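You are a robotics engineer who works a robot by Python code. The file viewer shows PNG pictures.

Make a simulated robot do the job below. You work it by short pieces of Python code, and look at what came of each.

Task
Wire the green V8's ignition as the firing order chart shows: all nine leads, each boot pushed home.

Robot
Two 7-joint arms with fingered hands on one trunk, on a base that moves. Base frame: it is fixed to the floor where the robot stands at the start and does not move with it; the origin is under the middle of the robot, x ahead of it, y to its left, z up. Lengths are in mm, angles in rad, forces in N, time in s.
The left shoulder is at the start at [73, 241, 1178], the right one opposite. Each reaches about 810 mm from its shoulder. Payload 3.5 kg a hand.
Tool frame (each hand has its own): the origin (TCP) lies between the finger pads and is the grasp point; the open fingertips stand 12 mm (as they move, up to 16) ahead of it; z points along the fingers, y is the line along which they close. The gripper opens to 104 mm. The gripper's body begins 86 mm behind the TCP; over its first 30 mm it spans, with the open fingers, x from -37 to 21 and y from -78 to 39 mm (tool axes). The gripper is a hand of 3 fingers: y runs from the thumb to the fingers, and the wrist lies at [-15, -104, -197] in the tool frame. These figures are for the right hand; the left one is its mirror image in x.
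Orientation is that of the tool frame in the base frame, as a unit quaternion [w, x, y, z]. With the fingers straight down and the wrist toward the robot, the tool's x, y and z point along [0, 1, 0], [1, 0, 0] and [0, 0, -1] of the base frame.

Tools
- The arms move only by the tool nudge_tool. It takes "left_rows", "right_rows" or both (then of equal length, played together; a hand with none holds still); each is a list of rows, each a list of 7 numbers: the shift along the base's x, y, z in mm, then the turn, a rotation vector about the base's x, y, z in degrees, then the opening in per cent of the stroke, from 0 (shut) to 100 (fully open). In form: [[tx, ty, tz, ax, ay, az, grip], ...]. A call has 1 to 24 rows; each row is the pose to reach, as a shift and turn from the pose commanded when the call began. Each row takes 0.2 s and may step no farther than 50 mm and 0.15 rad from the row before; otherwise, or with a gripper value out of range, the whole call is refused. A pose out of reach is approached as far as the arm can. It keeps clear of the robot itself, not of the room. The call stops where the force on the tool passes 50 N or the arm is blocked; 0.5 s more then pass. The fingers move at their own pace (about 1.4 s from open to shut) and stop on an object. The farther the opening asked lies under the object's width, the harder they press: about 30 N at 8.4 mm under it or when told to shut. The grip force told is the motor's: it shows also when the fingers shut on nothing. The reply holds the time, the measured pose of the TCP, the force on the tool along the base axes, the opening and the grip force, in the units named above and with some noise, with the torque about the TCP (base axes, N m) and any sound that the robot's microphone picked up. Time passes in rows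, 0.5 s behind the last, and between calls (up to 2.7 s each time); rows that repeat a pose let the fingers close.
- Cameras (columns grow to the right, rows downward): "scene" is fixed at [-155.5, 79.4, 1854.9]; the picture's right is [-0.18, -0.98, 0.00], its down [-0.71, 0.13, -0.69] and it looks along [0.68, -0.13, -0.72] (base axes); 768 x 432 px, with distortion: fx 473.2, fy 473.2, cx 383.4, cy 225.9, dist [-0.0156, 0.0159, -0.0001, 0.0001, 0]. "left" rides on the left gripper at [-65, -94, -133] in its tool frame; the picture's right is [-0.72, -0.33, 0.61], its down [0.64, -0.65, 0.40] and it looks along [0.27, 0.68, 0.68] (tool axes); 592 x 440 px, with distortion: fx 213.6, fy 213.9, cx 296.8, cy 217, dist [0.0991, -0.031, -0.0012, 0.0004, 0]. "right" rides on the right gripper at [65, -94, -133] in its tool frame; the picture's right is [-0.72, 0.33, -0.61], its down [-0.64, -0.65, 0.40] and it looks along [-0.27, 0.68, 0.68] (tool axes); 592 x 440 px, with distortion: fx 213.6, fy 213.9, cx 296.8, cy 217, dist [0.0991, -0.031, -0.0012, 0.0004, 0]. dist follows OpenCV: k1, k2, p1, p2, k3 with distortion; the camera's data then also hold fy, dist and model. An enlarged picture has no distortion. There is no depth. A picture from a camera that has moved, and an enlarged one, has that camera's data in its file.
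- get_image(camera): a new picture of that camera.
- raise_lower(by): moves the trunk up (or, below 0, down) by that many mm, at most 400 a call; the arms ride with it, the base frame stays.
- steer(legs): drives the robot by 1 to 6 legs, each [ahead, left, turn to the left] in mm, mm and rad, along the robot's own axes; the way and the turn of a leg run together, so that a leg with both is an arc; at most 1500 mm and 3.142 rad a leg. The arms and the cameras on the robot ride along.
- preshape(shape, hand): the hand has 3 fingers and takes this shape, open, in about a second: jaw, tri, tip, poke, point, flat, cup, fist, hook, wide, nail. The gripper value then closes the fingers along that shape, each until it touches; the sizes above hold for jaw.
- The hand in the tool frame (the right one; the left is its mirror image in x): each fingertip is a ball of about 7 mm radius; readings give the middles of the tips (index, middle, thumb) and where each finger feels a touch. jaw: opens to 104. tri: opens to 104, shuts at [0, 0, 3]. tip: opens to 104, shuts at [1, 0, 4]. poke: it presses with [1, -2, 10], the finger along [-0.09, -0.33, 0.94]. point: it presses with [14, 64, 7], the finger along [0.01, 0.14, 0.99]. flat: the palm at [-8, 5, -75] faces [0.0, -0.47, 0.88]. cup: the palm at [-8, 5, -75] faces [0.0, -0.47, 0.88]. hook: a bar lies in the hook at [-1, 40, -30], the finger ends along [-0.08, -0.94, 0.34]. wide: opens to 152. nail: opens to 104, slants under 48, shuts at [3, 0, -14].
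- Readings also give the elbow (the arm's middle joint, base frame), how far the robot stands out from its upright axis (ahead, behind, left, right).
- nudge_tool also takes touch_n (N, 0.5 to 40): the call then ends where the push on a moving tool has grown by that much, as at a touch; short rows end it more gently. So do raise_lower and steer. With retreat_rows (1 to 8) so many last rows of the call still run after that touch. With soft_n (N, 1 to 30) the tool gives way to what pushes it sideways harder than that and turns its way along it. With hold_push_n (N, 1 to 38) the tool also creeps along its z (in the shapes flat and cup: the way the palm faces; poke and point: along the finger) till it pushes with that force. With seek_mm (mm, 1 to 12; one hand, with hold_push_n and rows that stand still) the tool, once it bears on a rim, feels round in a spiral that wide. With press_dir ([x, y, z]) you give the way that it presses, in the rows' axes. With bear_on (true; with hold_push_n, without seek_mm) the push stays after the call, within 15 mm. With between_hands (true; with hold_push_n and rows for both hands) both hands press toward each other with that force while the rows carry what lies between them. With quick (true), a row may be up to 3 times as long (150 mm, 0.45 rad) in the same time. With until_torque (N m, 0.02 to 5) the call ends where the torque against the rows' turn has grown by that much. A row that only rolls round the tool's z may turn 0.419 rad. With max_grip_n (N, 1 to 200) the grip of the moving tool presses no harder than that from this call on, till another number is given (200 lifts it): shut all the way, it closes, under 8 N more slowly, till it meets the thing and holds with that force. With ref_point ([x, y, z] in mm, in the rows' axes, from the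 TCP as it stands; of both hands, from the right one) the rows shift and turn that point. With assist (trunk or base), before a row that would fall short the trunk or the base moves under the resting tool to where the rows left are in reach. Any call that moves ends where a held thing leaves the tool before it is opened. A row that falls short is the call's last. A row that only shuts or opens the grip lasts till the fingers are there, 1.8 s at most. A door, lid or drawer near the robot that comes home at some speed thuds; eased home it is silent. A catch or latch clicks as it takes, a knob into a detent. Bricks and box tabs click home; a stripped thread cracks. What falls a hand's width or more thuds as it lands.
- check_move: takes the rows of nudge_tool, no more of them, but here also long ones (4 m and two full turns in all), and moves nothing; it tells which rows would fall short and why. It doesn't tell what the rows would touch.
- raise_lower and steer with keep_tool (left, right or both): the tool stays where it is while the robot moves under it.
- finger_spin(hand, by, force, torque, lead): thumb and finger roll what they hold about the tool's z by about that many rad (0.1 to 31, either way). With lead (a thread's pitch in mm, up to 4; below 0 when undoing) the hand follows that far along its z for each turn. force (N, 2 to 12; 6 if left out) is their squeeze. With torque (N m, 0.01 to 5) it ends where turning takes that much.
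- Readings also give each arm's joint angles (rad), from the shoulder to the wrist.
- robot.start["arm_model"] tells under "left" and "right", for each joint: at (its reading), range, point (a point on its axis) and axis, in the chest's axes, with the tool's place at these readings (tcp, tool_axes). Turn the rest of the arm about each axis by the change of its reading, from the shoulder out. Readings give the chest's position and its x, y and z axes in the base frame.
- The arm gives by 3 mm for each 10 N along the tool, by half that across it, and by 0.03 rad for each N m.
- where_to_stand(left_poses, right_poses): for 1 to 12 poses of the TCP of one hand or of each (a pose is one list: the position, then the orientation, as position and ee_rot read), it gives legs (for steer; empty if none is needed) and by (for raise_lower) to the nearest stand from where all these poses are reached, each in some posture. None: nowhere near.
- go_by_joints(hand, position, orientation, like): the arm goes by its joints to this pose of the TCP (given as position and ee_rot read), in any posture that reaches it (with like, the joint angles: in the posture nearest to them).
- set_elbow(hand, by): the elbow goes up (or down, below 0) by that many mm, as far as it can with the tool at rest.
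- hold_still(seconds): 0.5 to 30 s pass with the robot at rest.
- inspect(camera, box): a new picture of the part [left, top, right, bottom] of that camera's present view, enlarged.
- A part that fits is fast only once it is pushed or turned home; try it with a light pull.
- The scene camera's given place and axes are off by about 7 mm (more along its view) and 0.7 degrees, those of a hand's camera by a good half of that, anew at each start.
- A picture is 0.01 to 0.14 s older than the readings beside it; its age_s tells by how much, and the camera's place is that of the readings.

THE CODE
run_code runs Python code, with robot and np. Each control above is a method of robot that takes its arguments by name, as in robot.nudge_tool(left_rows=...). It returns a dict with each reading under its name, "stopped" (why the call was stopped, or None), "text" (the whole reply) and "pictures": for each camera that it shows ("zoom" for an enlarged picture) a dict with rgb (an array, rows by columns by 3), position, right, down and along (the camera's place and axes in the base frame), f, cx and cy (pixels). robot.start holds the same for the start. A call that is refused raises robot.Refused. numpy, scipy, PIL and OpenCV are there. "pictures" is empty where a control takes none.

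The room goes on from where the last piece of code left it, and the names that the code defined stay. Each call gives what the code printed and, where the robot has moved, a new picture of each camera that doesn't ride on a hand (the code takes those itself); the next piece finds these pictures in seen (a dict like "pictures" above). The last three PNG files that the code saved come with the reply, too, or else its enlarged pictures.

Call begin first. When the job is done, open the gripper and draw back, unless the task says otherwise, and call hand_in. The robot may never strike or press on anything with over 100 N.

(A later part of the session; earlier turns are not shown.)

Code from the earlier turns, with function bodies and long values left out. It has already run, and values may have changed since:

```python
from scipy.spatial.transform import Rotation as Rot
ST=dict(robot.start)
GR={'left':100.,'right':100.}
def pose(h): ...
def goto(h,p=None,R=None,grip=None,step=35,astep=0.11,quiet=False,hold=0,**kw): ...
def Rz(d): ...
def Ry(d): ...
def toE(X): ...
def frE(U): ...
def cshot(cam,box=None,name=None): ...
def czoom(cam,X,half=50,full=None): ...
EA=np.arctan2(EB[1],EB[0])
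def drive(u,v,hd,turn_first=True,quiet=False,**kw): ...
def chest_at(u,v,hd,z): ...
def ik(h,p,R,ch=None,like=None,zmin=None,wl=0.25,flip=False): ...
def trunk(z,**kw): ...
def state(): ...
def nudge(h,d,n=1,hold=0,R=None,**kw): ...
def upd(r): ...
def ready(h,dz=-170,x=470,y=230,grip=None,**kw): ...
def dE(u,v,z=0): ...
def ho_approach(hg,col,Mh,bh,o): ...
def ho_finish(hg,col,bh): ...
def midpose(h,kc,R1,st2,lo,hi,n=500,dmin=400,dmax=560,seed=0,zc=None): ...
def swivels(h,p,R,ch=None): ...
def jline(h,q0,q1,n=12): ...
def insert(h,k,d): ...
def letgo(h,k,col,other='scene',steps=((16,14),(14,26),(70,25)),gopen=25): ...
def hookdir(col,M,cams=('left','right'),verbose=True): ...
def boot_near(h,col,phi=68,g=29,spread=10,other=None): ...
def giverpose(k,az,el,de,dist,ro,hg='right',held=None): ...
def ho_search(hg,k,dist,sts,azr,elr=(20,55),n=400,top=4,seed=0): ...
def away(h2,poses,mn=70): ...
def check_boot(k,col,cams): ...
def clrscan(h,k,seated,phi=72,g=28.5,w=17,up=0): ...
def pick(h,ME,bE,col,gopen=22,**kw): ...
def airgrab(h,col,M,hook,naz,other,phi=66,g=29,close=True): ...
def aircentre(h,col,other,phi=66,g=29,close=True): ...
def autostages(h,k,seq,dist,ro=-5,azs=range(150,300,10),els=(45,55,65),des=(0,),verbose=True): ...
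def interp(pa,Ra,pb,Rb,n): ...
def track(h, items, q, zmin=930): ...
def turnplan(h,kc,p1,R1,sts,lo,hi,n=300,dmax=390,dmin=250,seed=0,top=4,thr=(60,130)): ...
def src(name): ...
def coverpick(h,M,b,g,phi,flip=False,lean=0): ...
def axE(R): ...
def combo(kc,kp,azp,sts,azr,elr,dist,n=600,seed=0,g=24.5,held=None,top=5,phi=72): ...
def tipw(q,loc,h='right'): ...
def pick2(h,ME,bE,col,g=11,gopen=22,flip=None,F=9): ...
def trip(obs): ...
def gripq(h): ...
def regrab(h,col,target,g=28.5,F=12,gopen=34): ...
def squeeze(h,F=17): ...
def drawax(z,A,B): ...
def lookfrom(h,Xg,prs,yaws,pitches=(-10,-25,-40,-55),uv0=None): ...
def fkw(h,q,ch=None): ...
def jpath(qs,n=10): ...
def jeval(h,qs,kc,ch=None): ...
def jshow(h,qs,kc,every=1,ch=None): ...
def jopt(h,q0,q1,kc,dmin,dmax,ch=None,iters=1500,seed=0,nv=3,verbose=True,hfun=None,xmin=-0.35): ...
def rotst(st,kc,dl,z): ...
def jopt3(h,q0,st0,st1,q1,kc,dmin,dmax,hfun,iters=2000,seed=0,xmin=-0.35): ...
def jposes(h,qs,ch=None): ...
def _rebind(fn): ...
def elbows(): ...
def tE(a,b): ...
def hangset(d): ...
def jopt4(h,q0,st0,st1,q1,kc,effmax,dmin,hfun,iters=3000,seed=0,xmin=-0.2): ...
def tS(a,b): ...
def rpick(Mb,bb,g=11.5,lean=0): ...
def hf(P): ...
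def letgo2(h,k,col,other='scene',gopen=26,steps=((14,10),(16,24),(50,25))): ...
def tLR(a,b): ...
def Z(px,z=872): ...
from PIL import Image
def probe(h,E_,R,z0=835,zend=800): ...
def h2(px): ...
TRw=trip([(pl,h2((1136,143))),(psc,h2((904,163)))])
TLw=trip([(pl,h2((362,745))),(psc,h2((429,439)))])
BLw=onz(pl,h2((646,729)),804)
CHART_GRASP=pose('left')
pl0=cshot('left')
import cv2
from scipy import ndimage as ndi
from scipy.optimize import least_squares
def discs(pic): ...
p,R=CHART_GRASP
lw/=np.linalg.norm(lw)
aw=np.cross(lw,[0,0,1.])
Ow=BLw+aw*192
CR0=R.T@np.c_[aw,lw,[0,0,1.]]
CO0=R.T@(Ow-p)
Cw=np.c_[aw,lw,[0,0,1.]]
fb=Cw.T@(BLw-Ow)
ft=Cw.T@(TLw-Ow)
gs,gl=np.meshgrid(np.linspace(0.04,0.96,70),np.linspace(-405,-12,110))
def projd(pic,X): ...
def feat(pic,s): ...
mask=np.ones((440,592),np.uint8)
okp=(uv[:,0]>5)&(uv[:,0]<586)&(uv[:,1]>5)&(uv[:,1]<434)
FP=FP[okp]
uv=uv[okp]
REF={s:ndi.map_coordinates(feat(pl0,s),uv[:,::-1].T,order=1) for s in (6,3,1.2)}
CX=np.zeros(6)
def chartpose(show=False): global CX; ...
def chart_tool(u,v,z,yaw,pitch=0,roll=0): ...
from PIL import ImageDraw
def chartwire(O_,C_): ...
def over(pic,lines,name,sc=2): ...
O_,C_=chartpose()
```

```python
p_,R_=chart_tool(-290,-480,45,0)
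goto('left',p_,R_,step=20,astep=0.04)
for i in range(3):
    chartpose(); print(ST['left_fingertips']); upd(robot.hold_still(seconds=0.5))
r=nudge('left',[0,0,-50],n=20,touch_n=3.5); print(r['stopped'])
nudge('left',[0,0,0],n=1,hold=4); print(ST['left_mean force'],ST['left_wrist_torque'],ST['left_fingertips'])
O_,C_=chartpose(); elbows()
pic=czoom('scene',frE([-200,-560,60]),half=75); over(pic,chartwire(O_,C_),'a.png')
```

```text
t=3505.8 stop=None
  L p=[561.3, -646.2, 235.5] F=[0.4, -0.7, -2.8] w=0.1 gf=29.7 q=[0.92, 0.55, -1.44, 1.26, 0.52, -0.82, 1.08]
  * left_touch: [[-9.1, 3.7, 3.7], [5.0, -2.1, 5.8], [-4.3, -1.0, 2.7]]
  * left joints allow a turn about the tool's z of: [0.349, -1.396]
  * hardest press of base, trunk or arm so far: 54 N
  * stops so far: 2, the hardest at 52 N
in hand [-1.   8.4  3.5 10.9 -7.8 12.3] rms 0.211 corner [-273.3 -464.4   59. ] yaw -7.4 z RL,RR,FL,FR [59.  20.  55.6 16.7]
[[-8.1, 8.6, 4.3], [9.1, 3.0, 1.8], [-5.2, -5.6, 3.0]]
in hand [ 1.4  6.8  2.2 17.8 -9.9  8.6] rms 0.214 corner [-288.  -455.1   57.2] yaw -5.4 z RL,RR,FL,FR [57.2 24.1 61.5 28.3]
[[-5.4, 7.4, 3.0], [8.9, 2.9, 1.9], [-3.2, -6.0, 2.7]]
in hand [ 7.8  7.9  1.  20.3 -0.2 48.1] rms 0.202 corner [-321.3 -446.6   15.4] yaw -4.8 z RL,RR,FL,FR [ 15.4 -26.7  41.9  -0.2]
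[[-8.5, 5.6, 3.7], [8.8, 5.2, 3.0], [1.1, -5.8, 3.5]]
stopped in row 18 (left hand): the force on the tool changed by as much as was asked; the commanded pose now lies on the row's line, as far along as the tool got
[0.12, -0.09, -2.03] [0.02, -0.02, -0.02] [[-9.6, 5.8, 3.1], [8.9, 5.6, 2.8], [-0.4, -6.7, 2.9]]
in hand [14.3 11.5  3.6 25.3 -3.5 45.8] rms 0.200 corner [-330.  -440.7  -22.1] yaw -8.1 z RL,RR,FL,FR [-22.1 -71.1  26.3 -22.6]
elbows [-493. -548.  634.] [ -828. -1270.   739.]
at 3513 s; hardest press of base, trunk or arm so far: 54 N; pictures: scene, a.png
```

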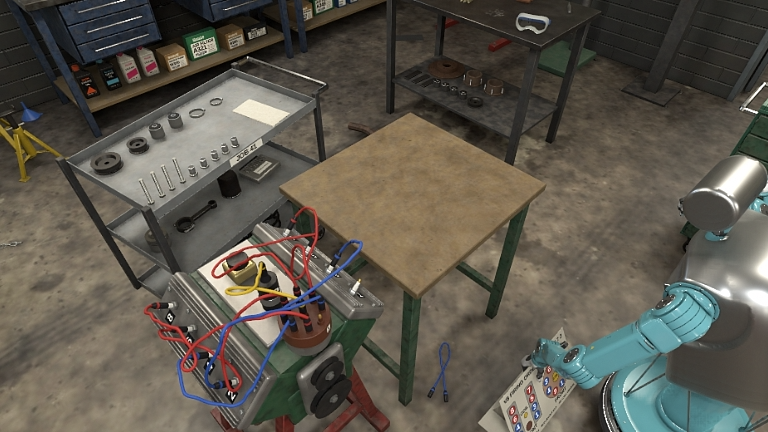

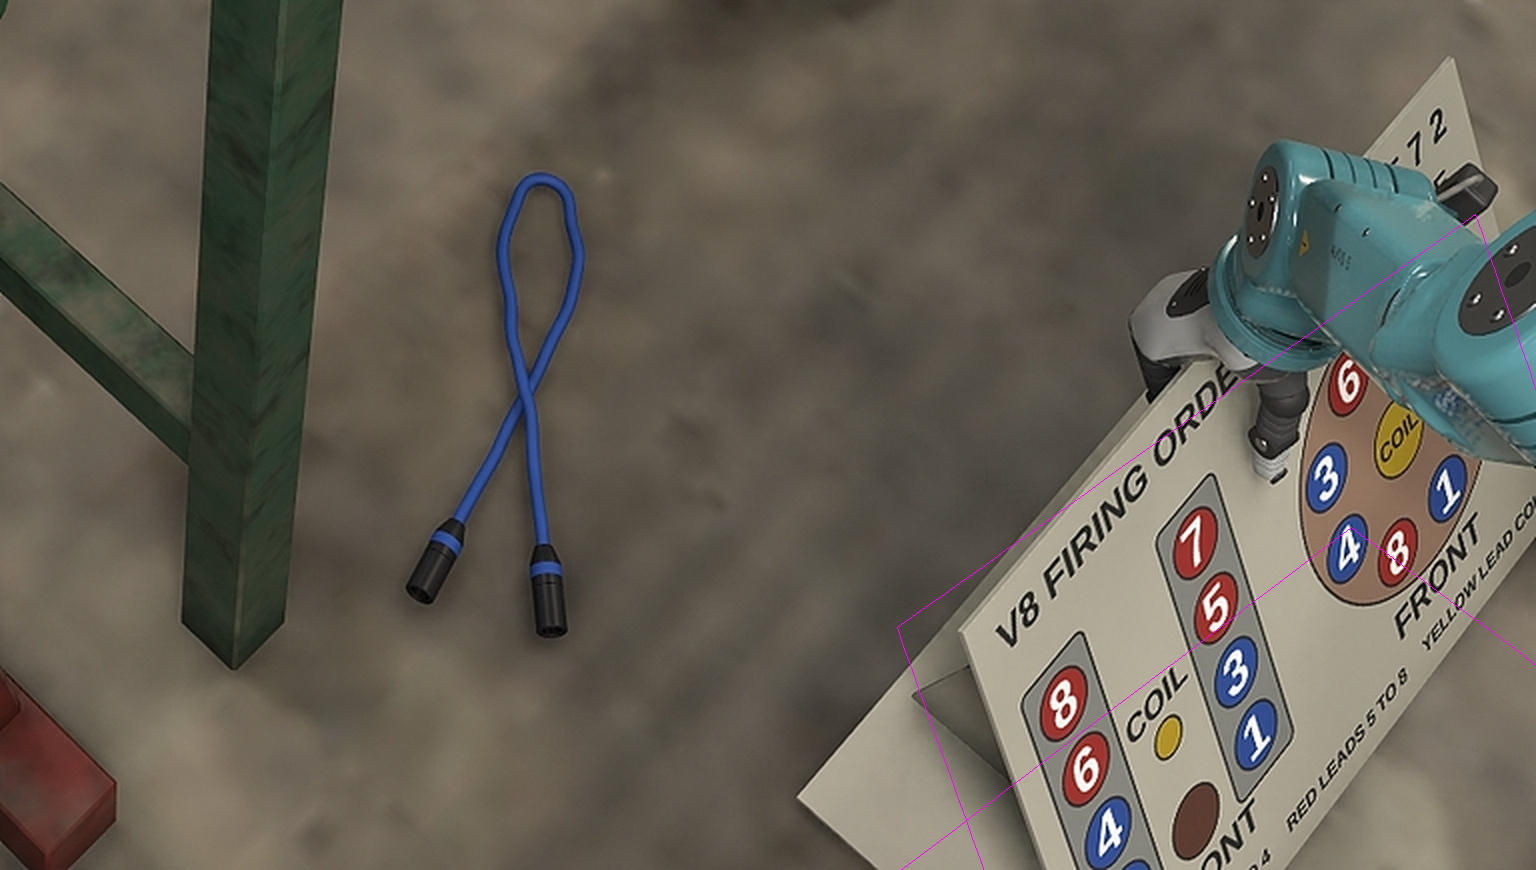

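```python
r=nudge('left',[0,0,-14],n=14,touch_n=3.5); print(r['stopped'])
nudge('left',[0,0,0],n=1,hold=4); print(ST['left_mean force'],ST['left_wrist_torque'],ST['left_fingertips'],pose('left')[0])
def chartpose(quiet=False):
    global CX
    pic=cshot('left'); p,R=pose('left')
    def W(x):
        Q=Rot.from_rotvec(np.radians(x[:3])).as_matrix(); return R@(Q@CO0+x[3:])+p, R@Q@CR0
    Fs={s:feat(pic,s) for s in (6,3,1.2)}
    def res(x,s,k=1):
        O_,C_=W(x); u_,_=projd(pic,FP[::k]@C_.T+O_); return np.r_[ndi.map_coordinates(Fs[s],u_[:,::-1].T,order=1,mode='nearest')-REF[s][::k],x[3:]*[.02,.3,.02]]
    c=[np.r_[a,b,g,CX[3:].clip(-6,6)*[1,0,1]] for a in (-12,-8,-4,0,4) for b in (-6,-3,0,3,6) for g in range(-24,25,4)]
    sc=[np.abs(res(x,3,7)[:-3]).mean() for x in c]; best=None
    for i in np.argsort(sc)[:3]:
        x=c[i]
        for s in (3,1.2):
            so=least_squares(res,x,args=(s,2),loss='soft_l1',f_scale=0.1,x_scale=[1,1,1,2,2,2],max_nfev=25); x=so.x
        if best is None or so.cost<best.cost: best=so
        if np.sqrt(np.mean(so.fun**2))<0.09: break
    x=best.x; rms=np.sqrt(np.mean(best.fun**2))
    if rms<0.12: CX=x
    O_,C_=W(x); a=C_[:,0]; aE=toE(O_+a)-toE(O_)
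    cz=[(O_+C_@c)[2] for c in ([0,0,0],[0,-417,0],[-192,0,0],[-192,-417,0])]
    if not quiet: print('in hand',x.round(1),'rms %.3f'%rms,'corner',toE(O_).round(1),'yaw %.1f'%np.degrees(np.arctan2(aE[1],aE[0])),'z RL,RR,FL,FR',np.round(cz,1))
    return O_,C_
CX=np.zeros(6); O_,C_=chartpose()
pic=czoom('scene',frE([-260,-560,60]),half=75); over(pic,chartwire(O_,C_),'a.png'); over(cshot('left'),chartwire(O_,C_),'b.png')
```

```text
stopped in row 4 (left hand): the force on the tool changed by as much as was asked; the commanded pose now lies on the row's line, as far along as the tool got
[0.71, 0.61, -1.12] [0.04, -0.02, -0.03] [[-9.6, 5.8, 3.1], [8.9, 5.6, 2.8], [-0.4, -6.7, 2.9]] [ 563.2 -646.9  195.5]
in hand [-0.3  0.4  0.1 -0.1 -0.1  3.6] rms 0.049 corner [-290.  -481.4    1.9] yaw -0.3 z RL,RR,FL,FR [ 1.9  1.3  0.2 -0.3]
at 3515 s; hardest press of base, trunk or arm so far: 54 N; pictures: scene, a.png, b.png
```

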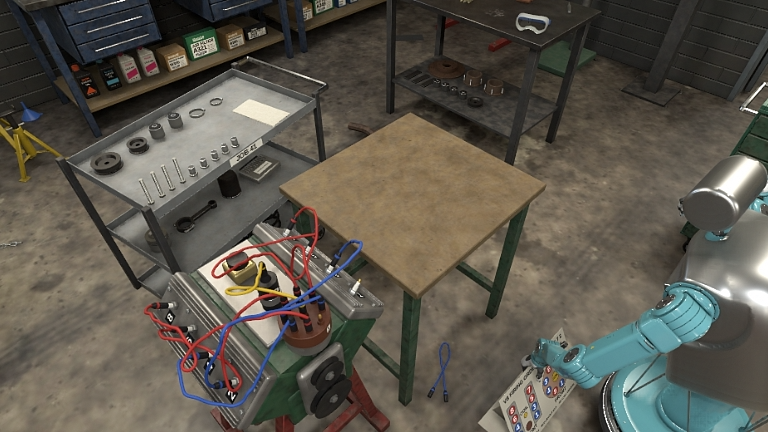

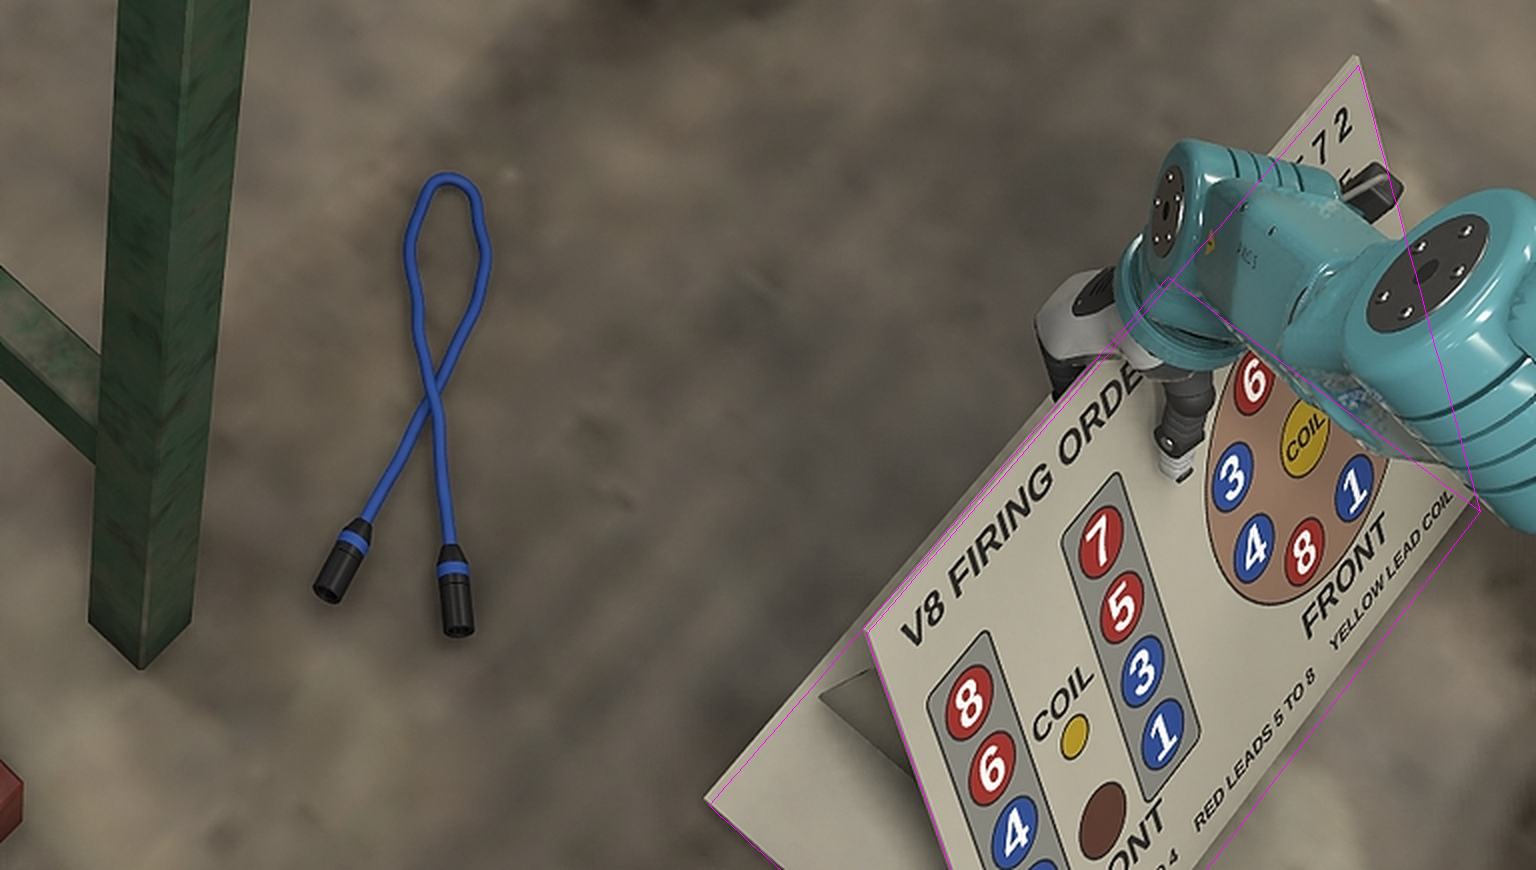

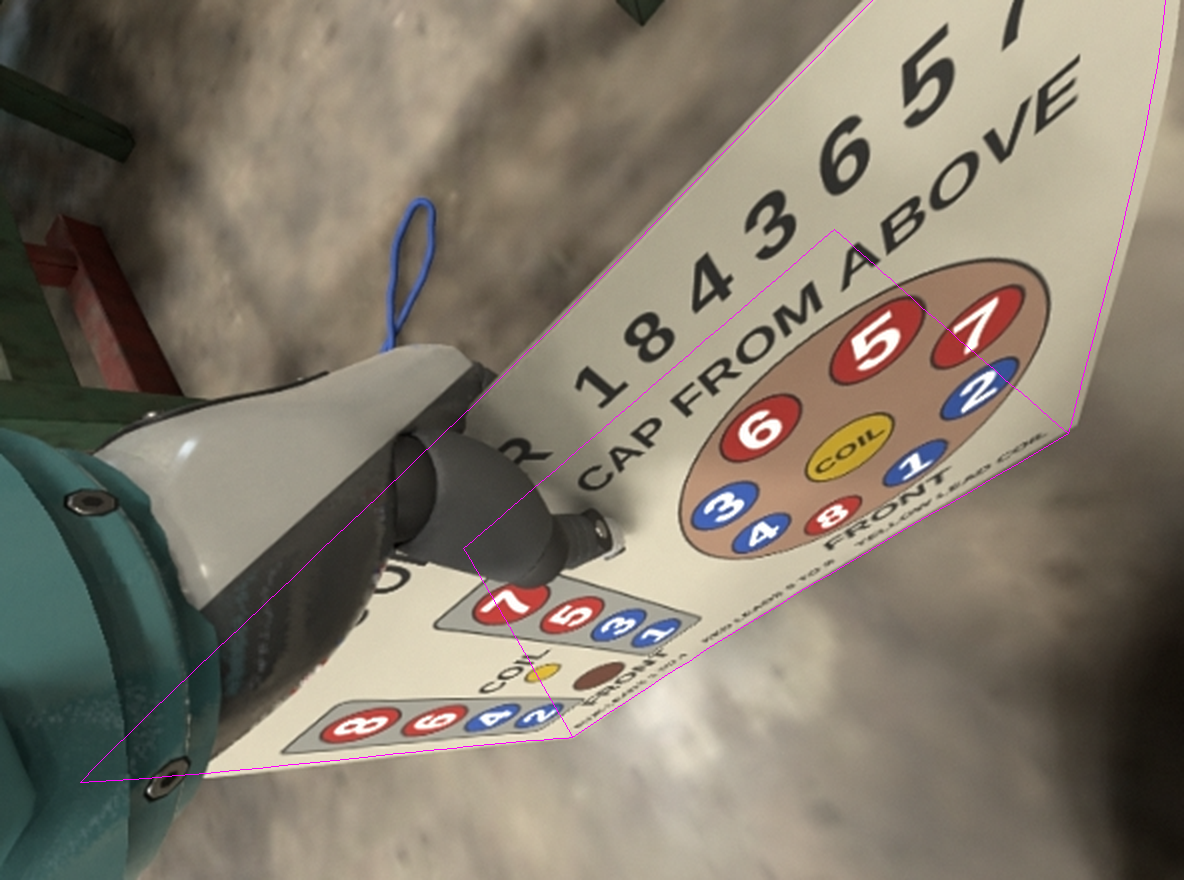

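```python
def reseat(F=16):
    GR['left']=12; nudge('left',[0,0,0],n=1,hold=3)
    p,R=pose('left'); r=nudge('left',R@[0,0,10],n=10,touch_n=2.5); print('palm',r['stopped'] is not None,(R.T@(pose('left')[0]-p)).round(1))
    GR['left']=0; nudge('left',[0,0,0],n=1,hold=4,max_grip_n=F)
    print(ST['left_grip_force'],ST['left_mean force'])
reseat(15); chartpose()
nudge('left',[0,0,30],n=10)
def sway(n=6):
    o=[]
    for i in range(n):
        upd(robot.hold_still(seconds=0.5)); t=np.array(ST['left_fingertips']); o.append(round(float(np.degrees(np.arctan2(t[1,1]-t[0,1],t[1,0]-t[0,0]))),1))
    print('sway',o,ST['left_grip_force'])
sway(); chartpose()
nudge('left',dE(0,-40,0),n=3); sway(); chartpose();
```

```text
palm True [0.2 0.  2.3]
14.7 [0.63, 0.29, 0.36]
in hand [-0.2  0.7  0.4  0.6 -1.7  1.5] rms 0.050 corner [-291.3 -481.6    2.3] yaw -0.6 z RL,RR,FL,FR [2.3 1.4 1.3 0.4]
sway [2.5, 2.5, 2.5, 2.5, 2.5, 2.5] 14.9
in hand [-3.6 -0.7  0.5 -0.1 -0.   1. ] rms 0.048 corner [-282.2 -484.9   32.8] yaw 0.3 z RL,RR,FL,FR [32.8 41.3 20.4 28.9]
sway [2.5, 2.5, 2.5, 2.5, 2.5, 2.5] 15.0
in hand [-3.6 -0.7  0.5  0.1 -0.5  0.7] rms 0.050 corner [-280.7 -524.9   34.5] yaw 0.2 z RL,RR,FL,FR [34.5 43.3 22.1 30.9]
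at 3530 s; hardest press of base, trunk or arm so far: 54 N; pictures: scene
```

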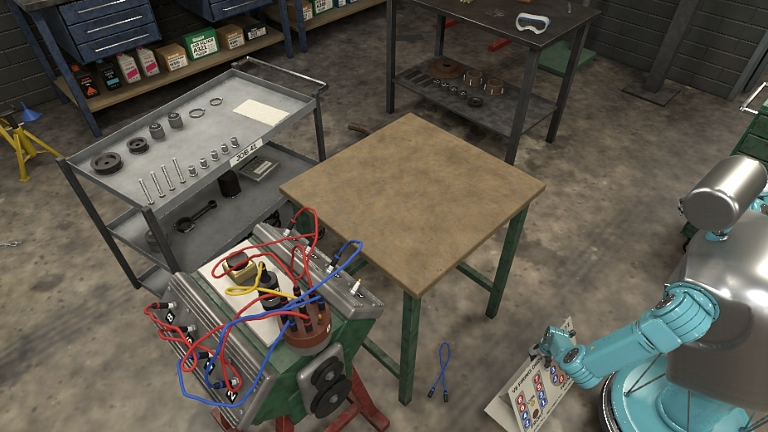

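```python
for st in [(-610,-860,-25),(-620,-840,-35)]:
    ch=chest_at(*st,907); o=[]
    for c in [(-150,-560,30,0),(-130,-560,0,0),(-60,-490,0,0),(0,-450,0,0),(-100,-490,150,0)]:
        s=ik('left',*chart_tool(*c),ch=ch); o.append(None if s is None else (round(float(s['score']),2),toE(s['elbow']).round().tolist()))
    print(st,o,s['q'])
drive(-790,-860,-25,keep_tool='left')
O_,C_=chartpose(); state()
```

```text
(-610, -860, -25) [(0.45, [-283.0, -569.0, 647.0]), (0.44, [-278.0, -599.0, 635.0]), (0.45, [-250.0, -591.0, 652.0]), (0.05, [-225.0, -640.0, 650.0]), (0.45, [-359.0, -503.0, 672.0])] [-0.05   0.703 -0.265  1.842  0.439 -1.179  0.866]
(-620, -840, -35) [(0.45, [-270.0, -575.0, 655.0]), (0.45, [-244.0, -608.0, 650.0]), (0.45, [-241.0, -595.0, 657.0]), (0.18, [-211.0, -634.0, 658.0]), (0.45, [-342.0, -501.0, 694.0])] [-0.265  0.717 -0.082  1.87   0.468 -1.094  0.937]
stance [-788.801 -856.458  -25.493] stop None t 3535.1 [('left_touch', [[-8.9, 0.6, 4.0], [8.8, 1.0, 3.6], [0.9, -2.1, 1.9]]), ('hardest press of base, trunk or arm so far', '54 N'), ('stops so far', '2, the hardest at 52 N')]
in hand [-3.9 -0.8  1.1 -0.8 -1.2  0.6] rms 0.048 corner [-278.  -526.5   33.6] yaw -0.4 z RL,RR,FL,FR [33.6 42.7 19.8 28.8]
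t 3535 stance [-789. -856.  -25.] chest z 906.8
  L E [-373.2 -731.2  223.2] F [0.5, -0.7, -1.8] w 0.0 gf 15.0 q [ 0.57  0.82 -1.24  1.44  0.29 -0.71  1.56]
  R E [ -663.1 -1363.6   705.3] F [0.4, -0.4, -0.6] w 24.7 gf 0.1 q [-0.46  0.39  1.44  2.49  1.86 -1.37 -0.64]
at 3535 s; hardest press of base, trunk or arm so far: 54 N; pictures: scene
```

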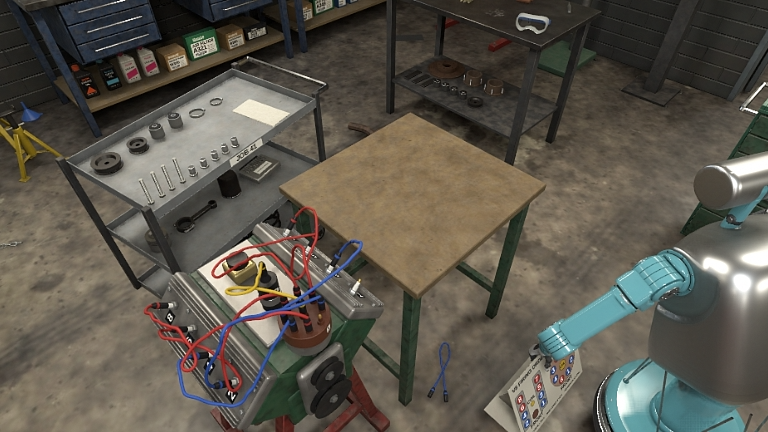

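```python
nudge('left',dE(-25,-8,0),n=3)
drive(-615,-858,-25)
O_,C_=chartpose(); state(); elbows()
def setdown(N=3.0):
    r=nudge('left',[0,0,-45],n=22,touch_n=4.0)
    for i in range(6):
        nudge('left',[0,0,0],n=1,hold=3); f=ST['left_mean force'][2]
        if abs(f+2.6-N)<0.8: break
        nudge('left',[0,0,float(np.clip((f+2.6-N)*0.4,-3,1))],n=2)
    print('F',ST['left_mean force'],'z',pose('left')[0][2])
setdown()
O_,C_=chartpose()
def floorview(c=(-70,-520,5),half=45,name='a.png'):
    pic=czoom('scene',frE(c),half=half); over(pic,[],name); return pic
pf=floorview()
```

```text
stance [-619.624 -858.814  -25.149] stop None t 3537.7 [('left_touch', [[-8.7, 0.9, 4.5], [8.7, 0.7, 4.1], [0.6, -2.1, 1.6]]), ('hardest press of base, trunk or arm so far', '54 N'), ('stops so far', '2, the hardest at 52 N')]
in hand [-3.  -0.8  1.5 -0.8 -1.   1.8] rms 0.040 corner [-135.2 -536.6   31.5] yaw -0.7 z RL,RR,FL,FR [31.5 42.9 21.5 32.9]
t 3538 stance [-620. -859.  -25.] chest z 906.7
  L E [-227.4 -739.6  225.2] F [0.4, 0.4, -2.6] w 0.0 gf 15.3 q [ 0.52  0.8  -1.23  1.48  0.21 -0.75  1.61]
  R E [ -494.6 -1364.5   704.9] F [-0.3, -0.3, 0.7] w 24.7 gf 0.0 q [-0.46  0.39  1.44  2.49  1.86 -1.37 -0.64]
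elbows [-248. -554.  669.] [ -811. -1193.   738.]
F [0.95, 0.81, 0.82] z 194.4
in hand [-1.2  0.6  0.6 -0.6 -0.7  1.2] rms 0.041 corner [-141.1 -531.4    4.3] yaw -0.7 z RL,RR,FL,FR [ 4.3  3.7  0.2 -0.4]
at 3543 s; hardest press of base, trunk or arm so far: 54 N; pictures: scene, a.png
```

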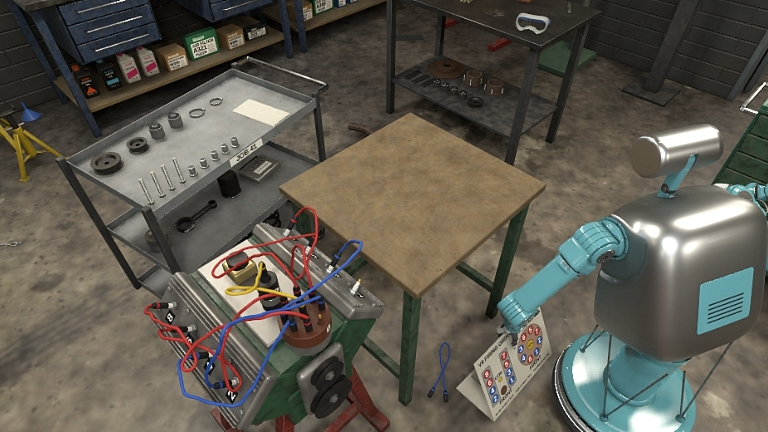

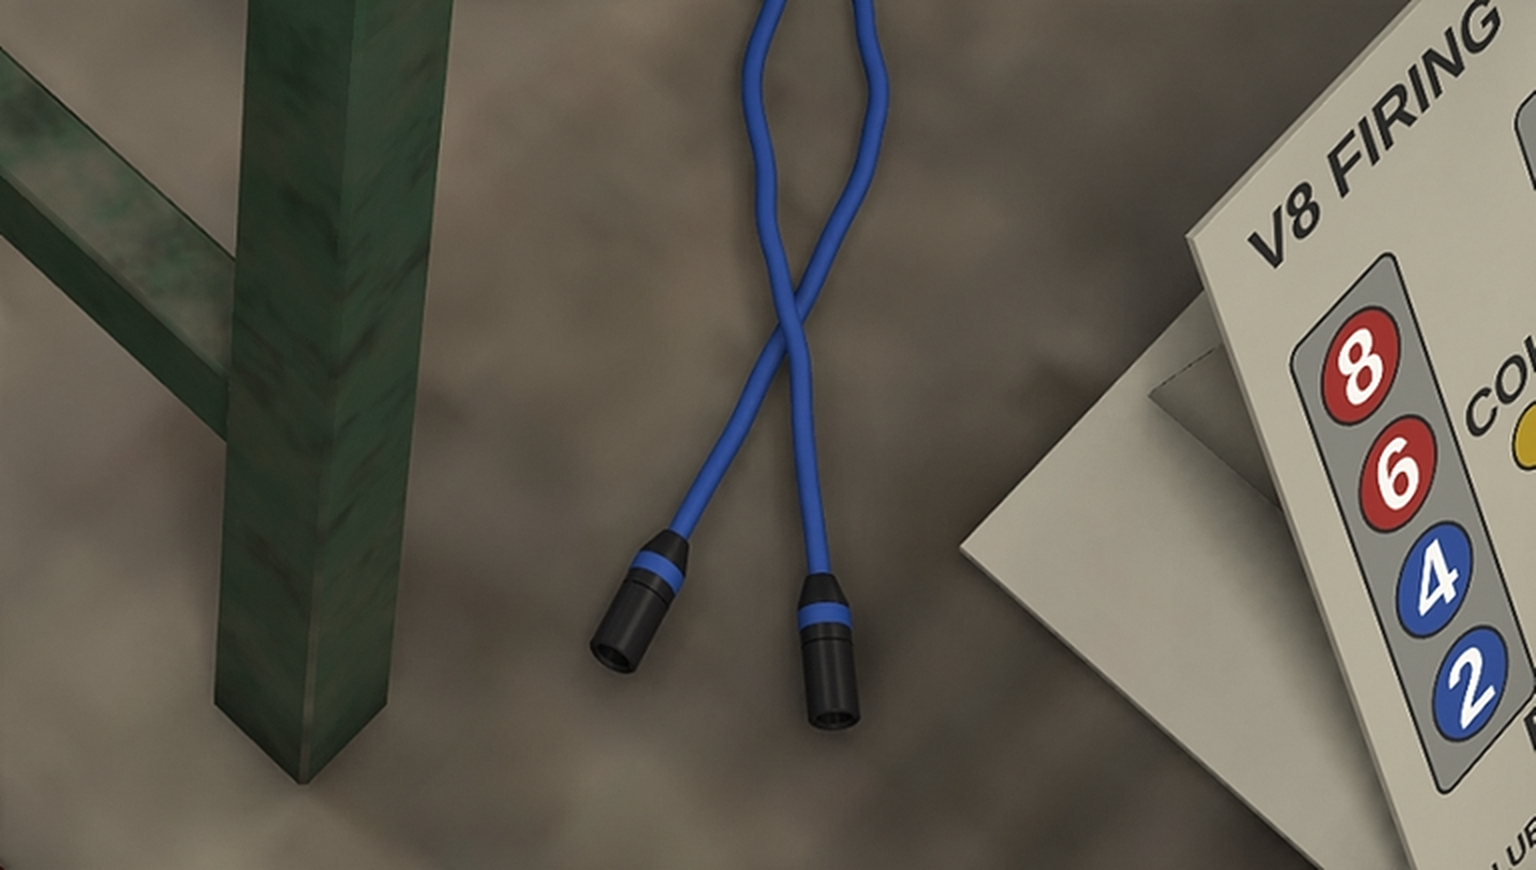

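```python
r=nudge('left',dE(30,8,-0.5),n=10,hold=3,touch_n=8); print(r['stopped'],ST['left_mean force'],pose('left')[0][2])
O_,C_=chartpose()
pf=floorview(half=30)
```

```text
None [0.07, 0.21, -2.45] 193.0
in hand [-0.4  0.2 -0.1  0.7 -0.5  1. ] rms 0.039 corner [-116.8 -522.6    1.8] yaw 0.1 z RL,RR,FL,FR [ 1.8  1.3  0.3 -0.1]
at 3545 s; hardest press of base, trunk or arm so far: 54 N; pictures: scene, a.png
```

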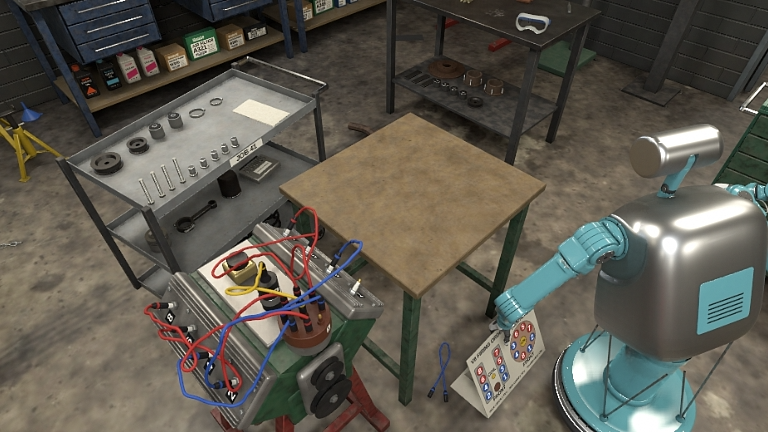

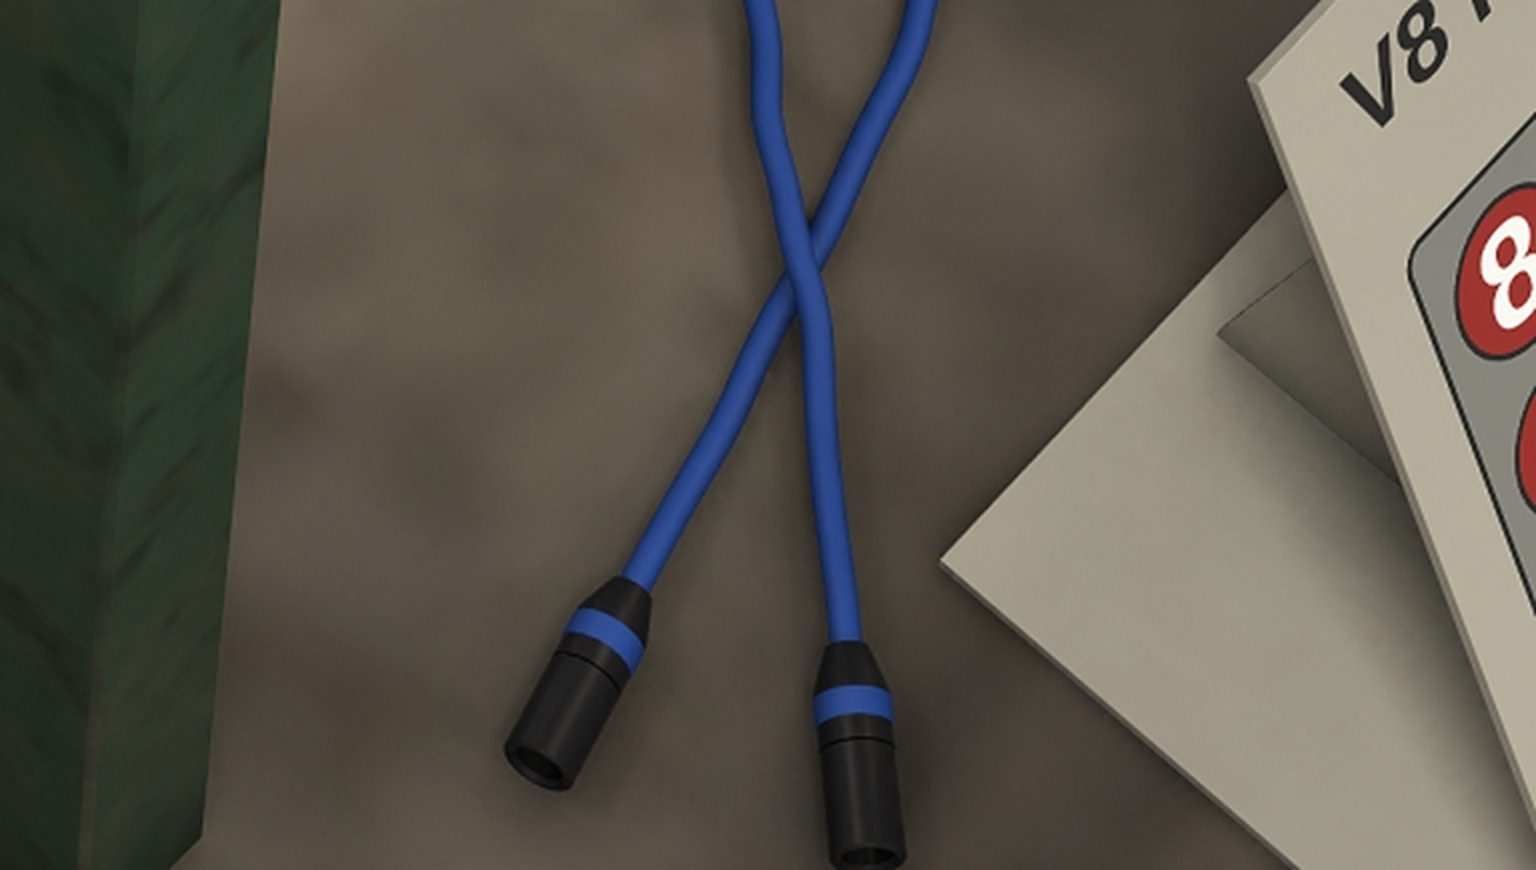

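```python
def about(P,Rw,d=(0,0,0),n=4,hold=0,**kw):
    p,R=pose('left'); dp=Rw@(p-P)+P-p+np.array(d); return nudge('left',dp,n=n,hold=hold,R=Rw,**kw)
about(O_,Rot.from_rotvec(np.radians(1.5)*C_[:,1]).as_matrix(),d=[0,0,-2.0],hold=3); print(ST['left_mean force'],pose('left')[0][2])
r=nudge('left',dE(14,2,-0.3),n=7,hold=3,touch_n=8); print(r['stopped'],ST['left_mean force'],pose('left')[0][2])
O_,C_=chartpose()
pf=floorview(half=30)
```

```text
[0.1, -0.17, -2.83] 192.4
None [-0.31, -0.08, -2.53] 192.8
in hand [-1.7  0.  -0.1 -0.4 -0.2  0.3] rms 0.036 corner [ -98.4 -519.8    2.4] yaw 0.1 z RL,RR,FL,FR [ 2.4  1.5  0.5 -0.3]
at 3549 s; hardest press of base, trunk or arm so far: 54 N; pictures: scene, a.png
```

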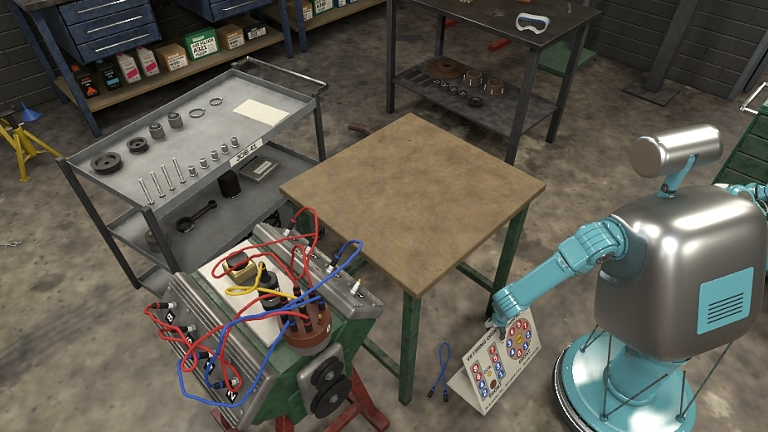

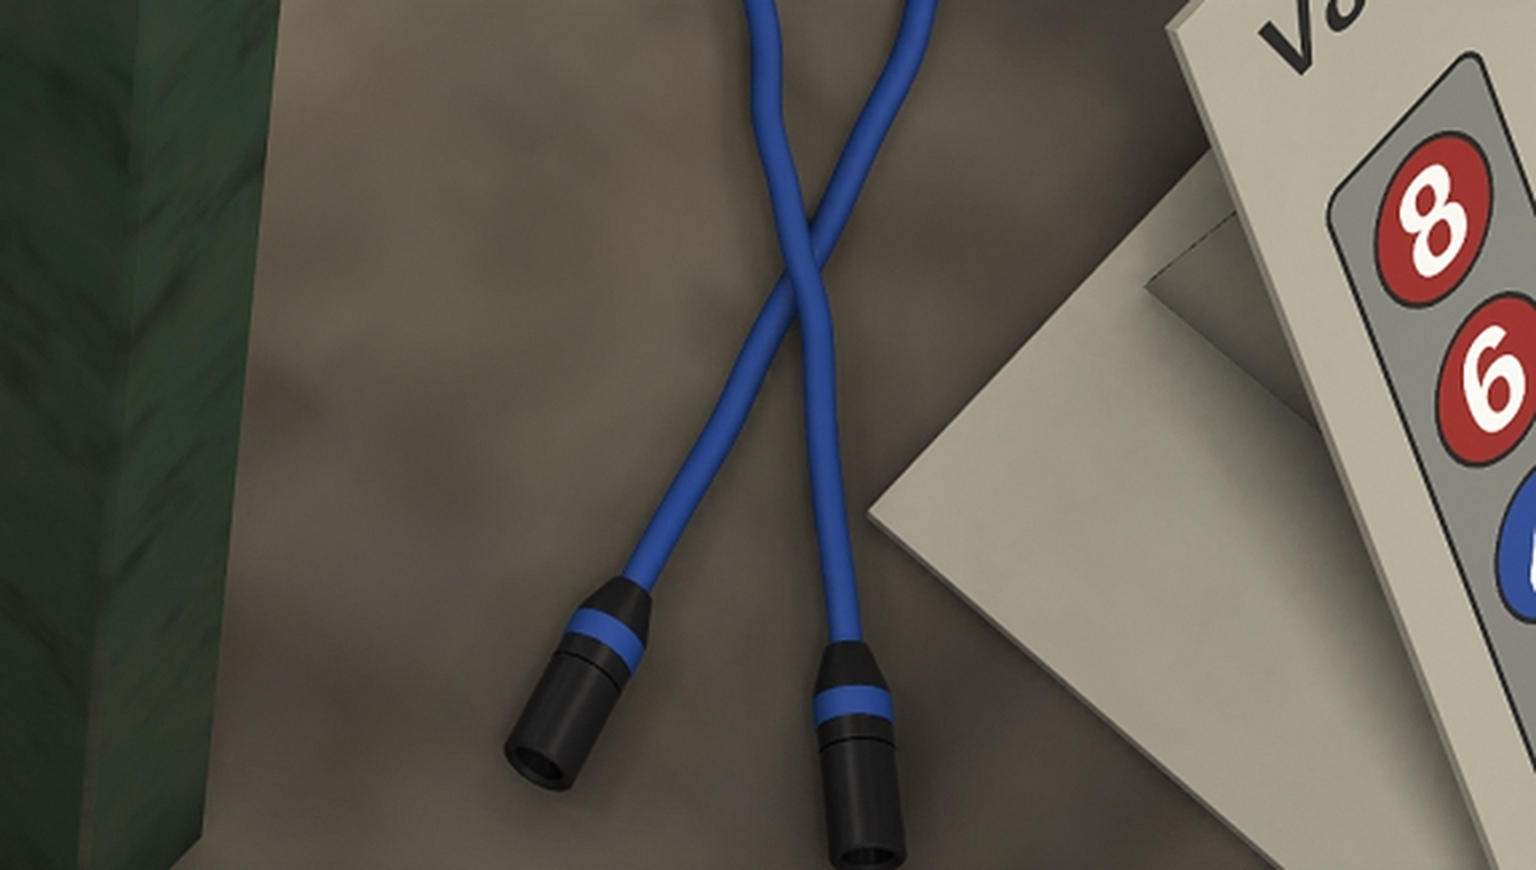

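```python
for i in range(6):
    nudge('left',[0,0,-1.0],n=1,hold=3); f=ST['left_mean force']; print(f,pose('left')[0][2])
    if f[2]>-0.9: break
O_,C_=chartpose()
r=nudge('left',dE(18,5,0),n=9,hold=3,touch_n=8); print(r['stopped'],ST['left_mean force'],pose('left')[0][2])
O_,C_=chartpose()
pf=floorview(half=30)
```

```text
[0.94, 0.52, -0.67] 192.4
in hand [-1.4  0.  -0.  -1.6 -0.3  0.6] rms 0.035 corner [ -98.  -520.3    0.9] yaw 0.0 z RL,RR,FL,FR [0.9 0.3 0.7 0.1]
stopped in row 7 (left hand): the force on the tool changed by as much as was asked; the commanded pose now lies on the row's line, as far along as the tool got [0.94, 0.52, -0.67] 192.8
in hand [-1.7  0.3  0.   0.3 -0.6  1. ] rms 0.035 corner [ -86.5 -517.6    1.5] yaw -0.1 z RL,RR,FL,FR [ 1.5  0.9  0.4 -0.2]
at 3552 s; hardest press of base, trunk or arm so far: 54 N; pictures: scene, a.png
```

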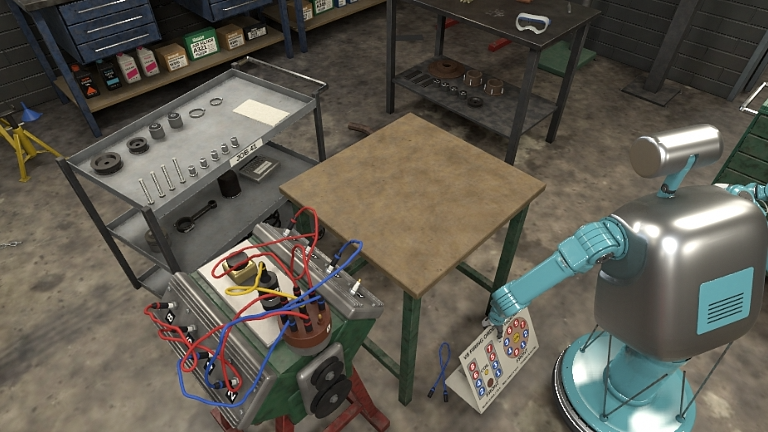

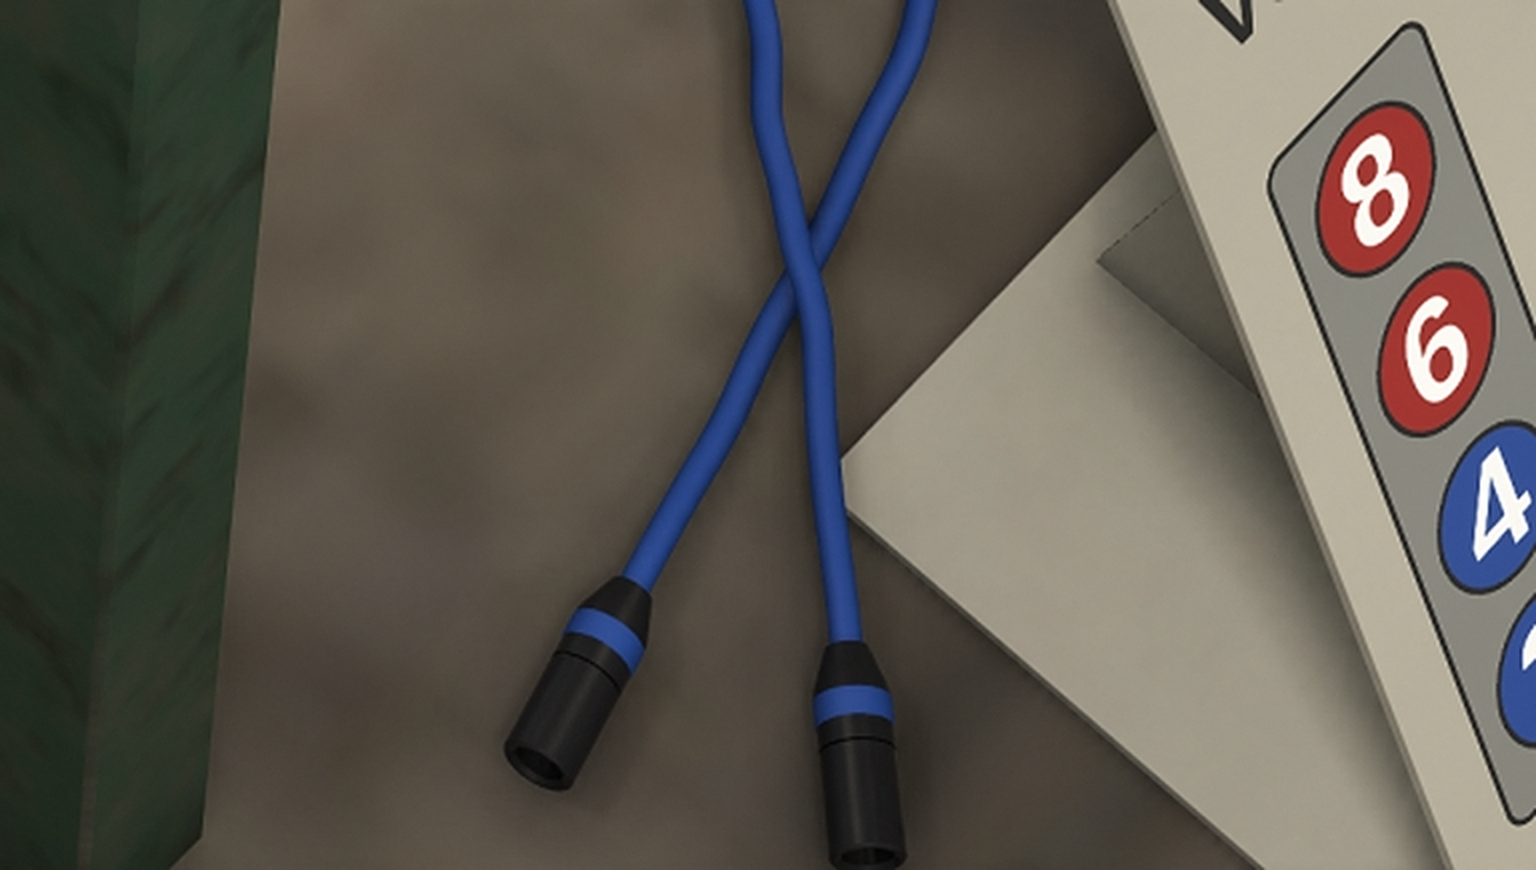

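```python
nudge('left',[0,0,0],n=1,hold=3); print(ST['left_mean force'],pose('left')[0][2])
r=nudge('left',dE(10,22,0),n=8,hold=3,touch_n=12); print(r['stopped'],ST['left_mean force'],pose('left')[0][2])
O_,C_=chartpose()
pf=floorview(half=30)
```

```text
[1.48, 0.03, 0.13] 192.6
None [0.63, -1.63, -0.13] 191.2
in hand [-1.5  0.2 -0.1 -0.5 -1.  -0.1] rms 0.034 corner [ -79.3 -496.3    0.5] yaw 0.1 z RL,RR,FL,FR [ 0.5  0.3  0.1 -0.1]
at 3555 s; hardest press of base, trunk or arm so far: 54 N; pictures: scene, a.png
```

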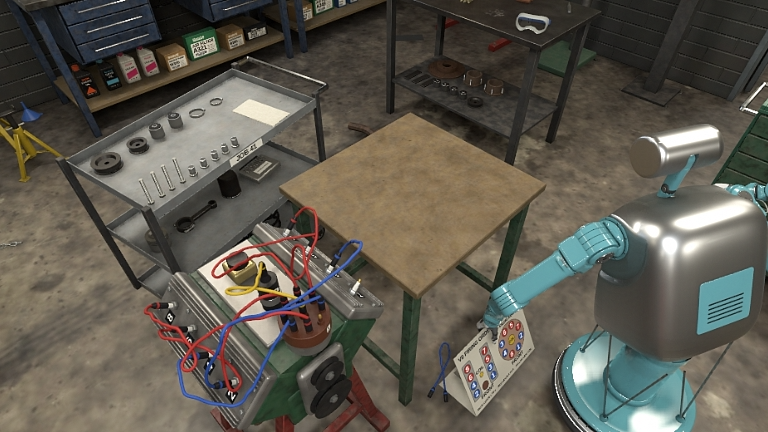

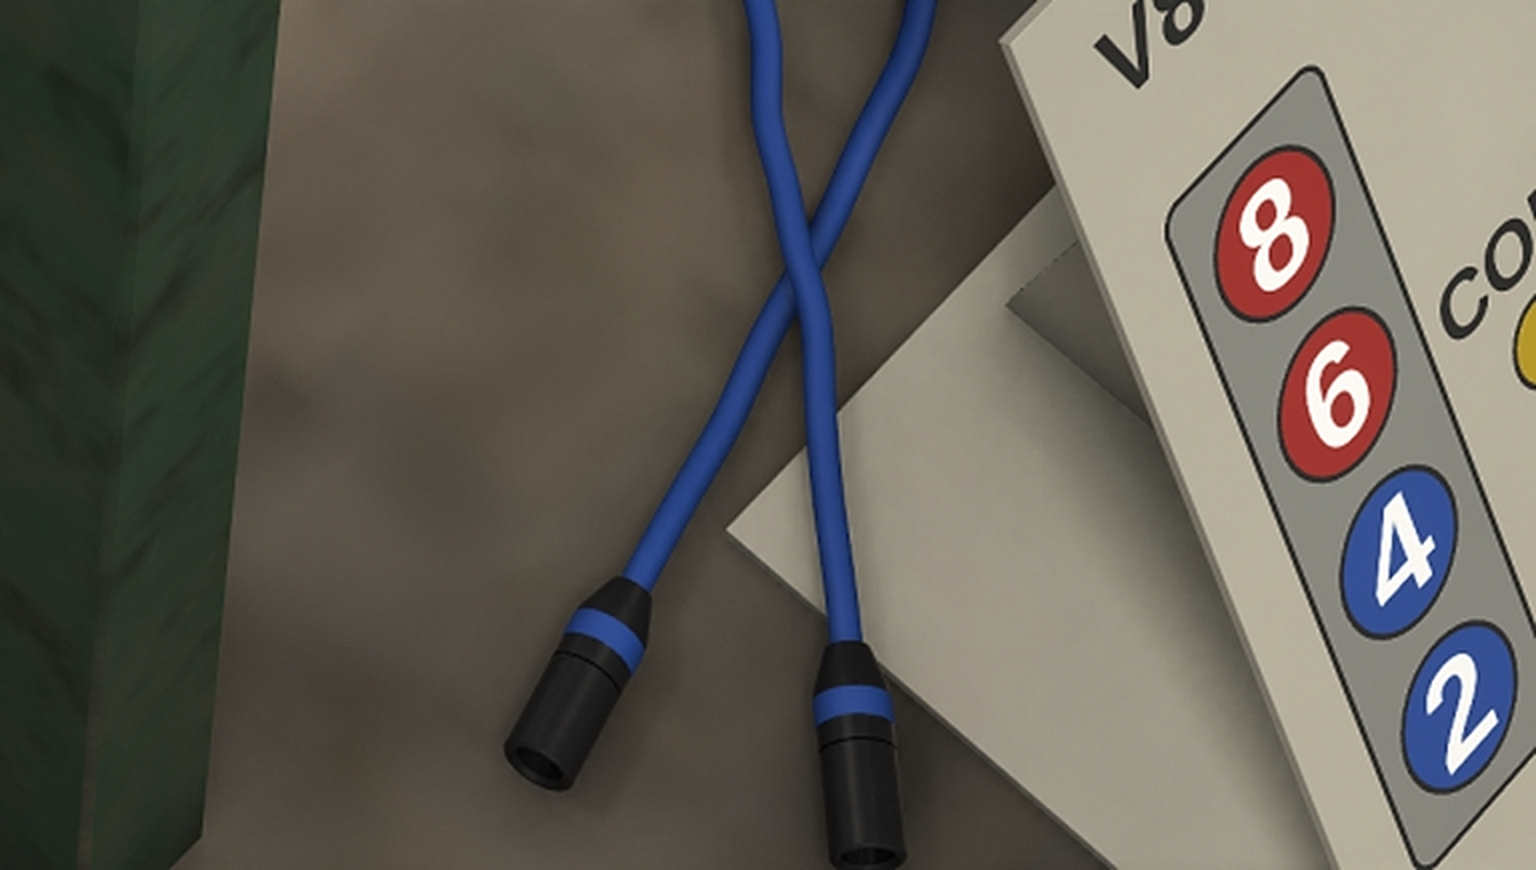

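```python
r=nudge('left',dE(17,16,0),n=5,hold=3,touch_n=14); print(r['stopped'],ST['left_mean force'],pose('left')[0][2])
O_,C_=chartpose()
pf=floorview((-70,-510,5),half=34)
```

```text
None [-0.78, -2.26, 0.91] 193.3
in hand [-1.5  0.3 -0.1 -1.  -1.4  2.3] rms 0.034 corner [ -63.1 -479.4    0.8] yaw 0.1 z RL,RR,FL,FR [0.8 0.4 0.7 0.3]
at 3557 s; hardest press of base, trunk or arm so far: 54 N; pictures: scene, a.png
```

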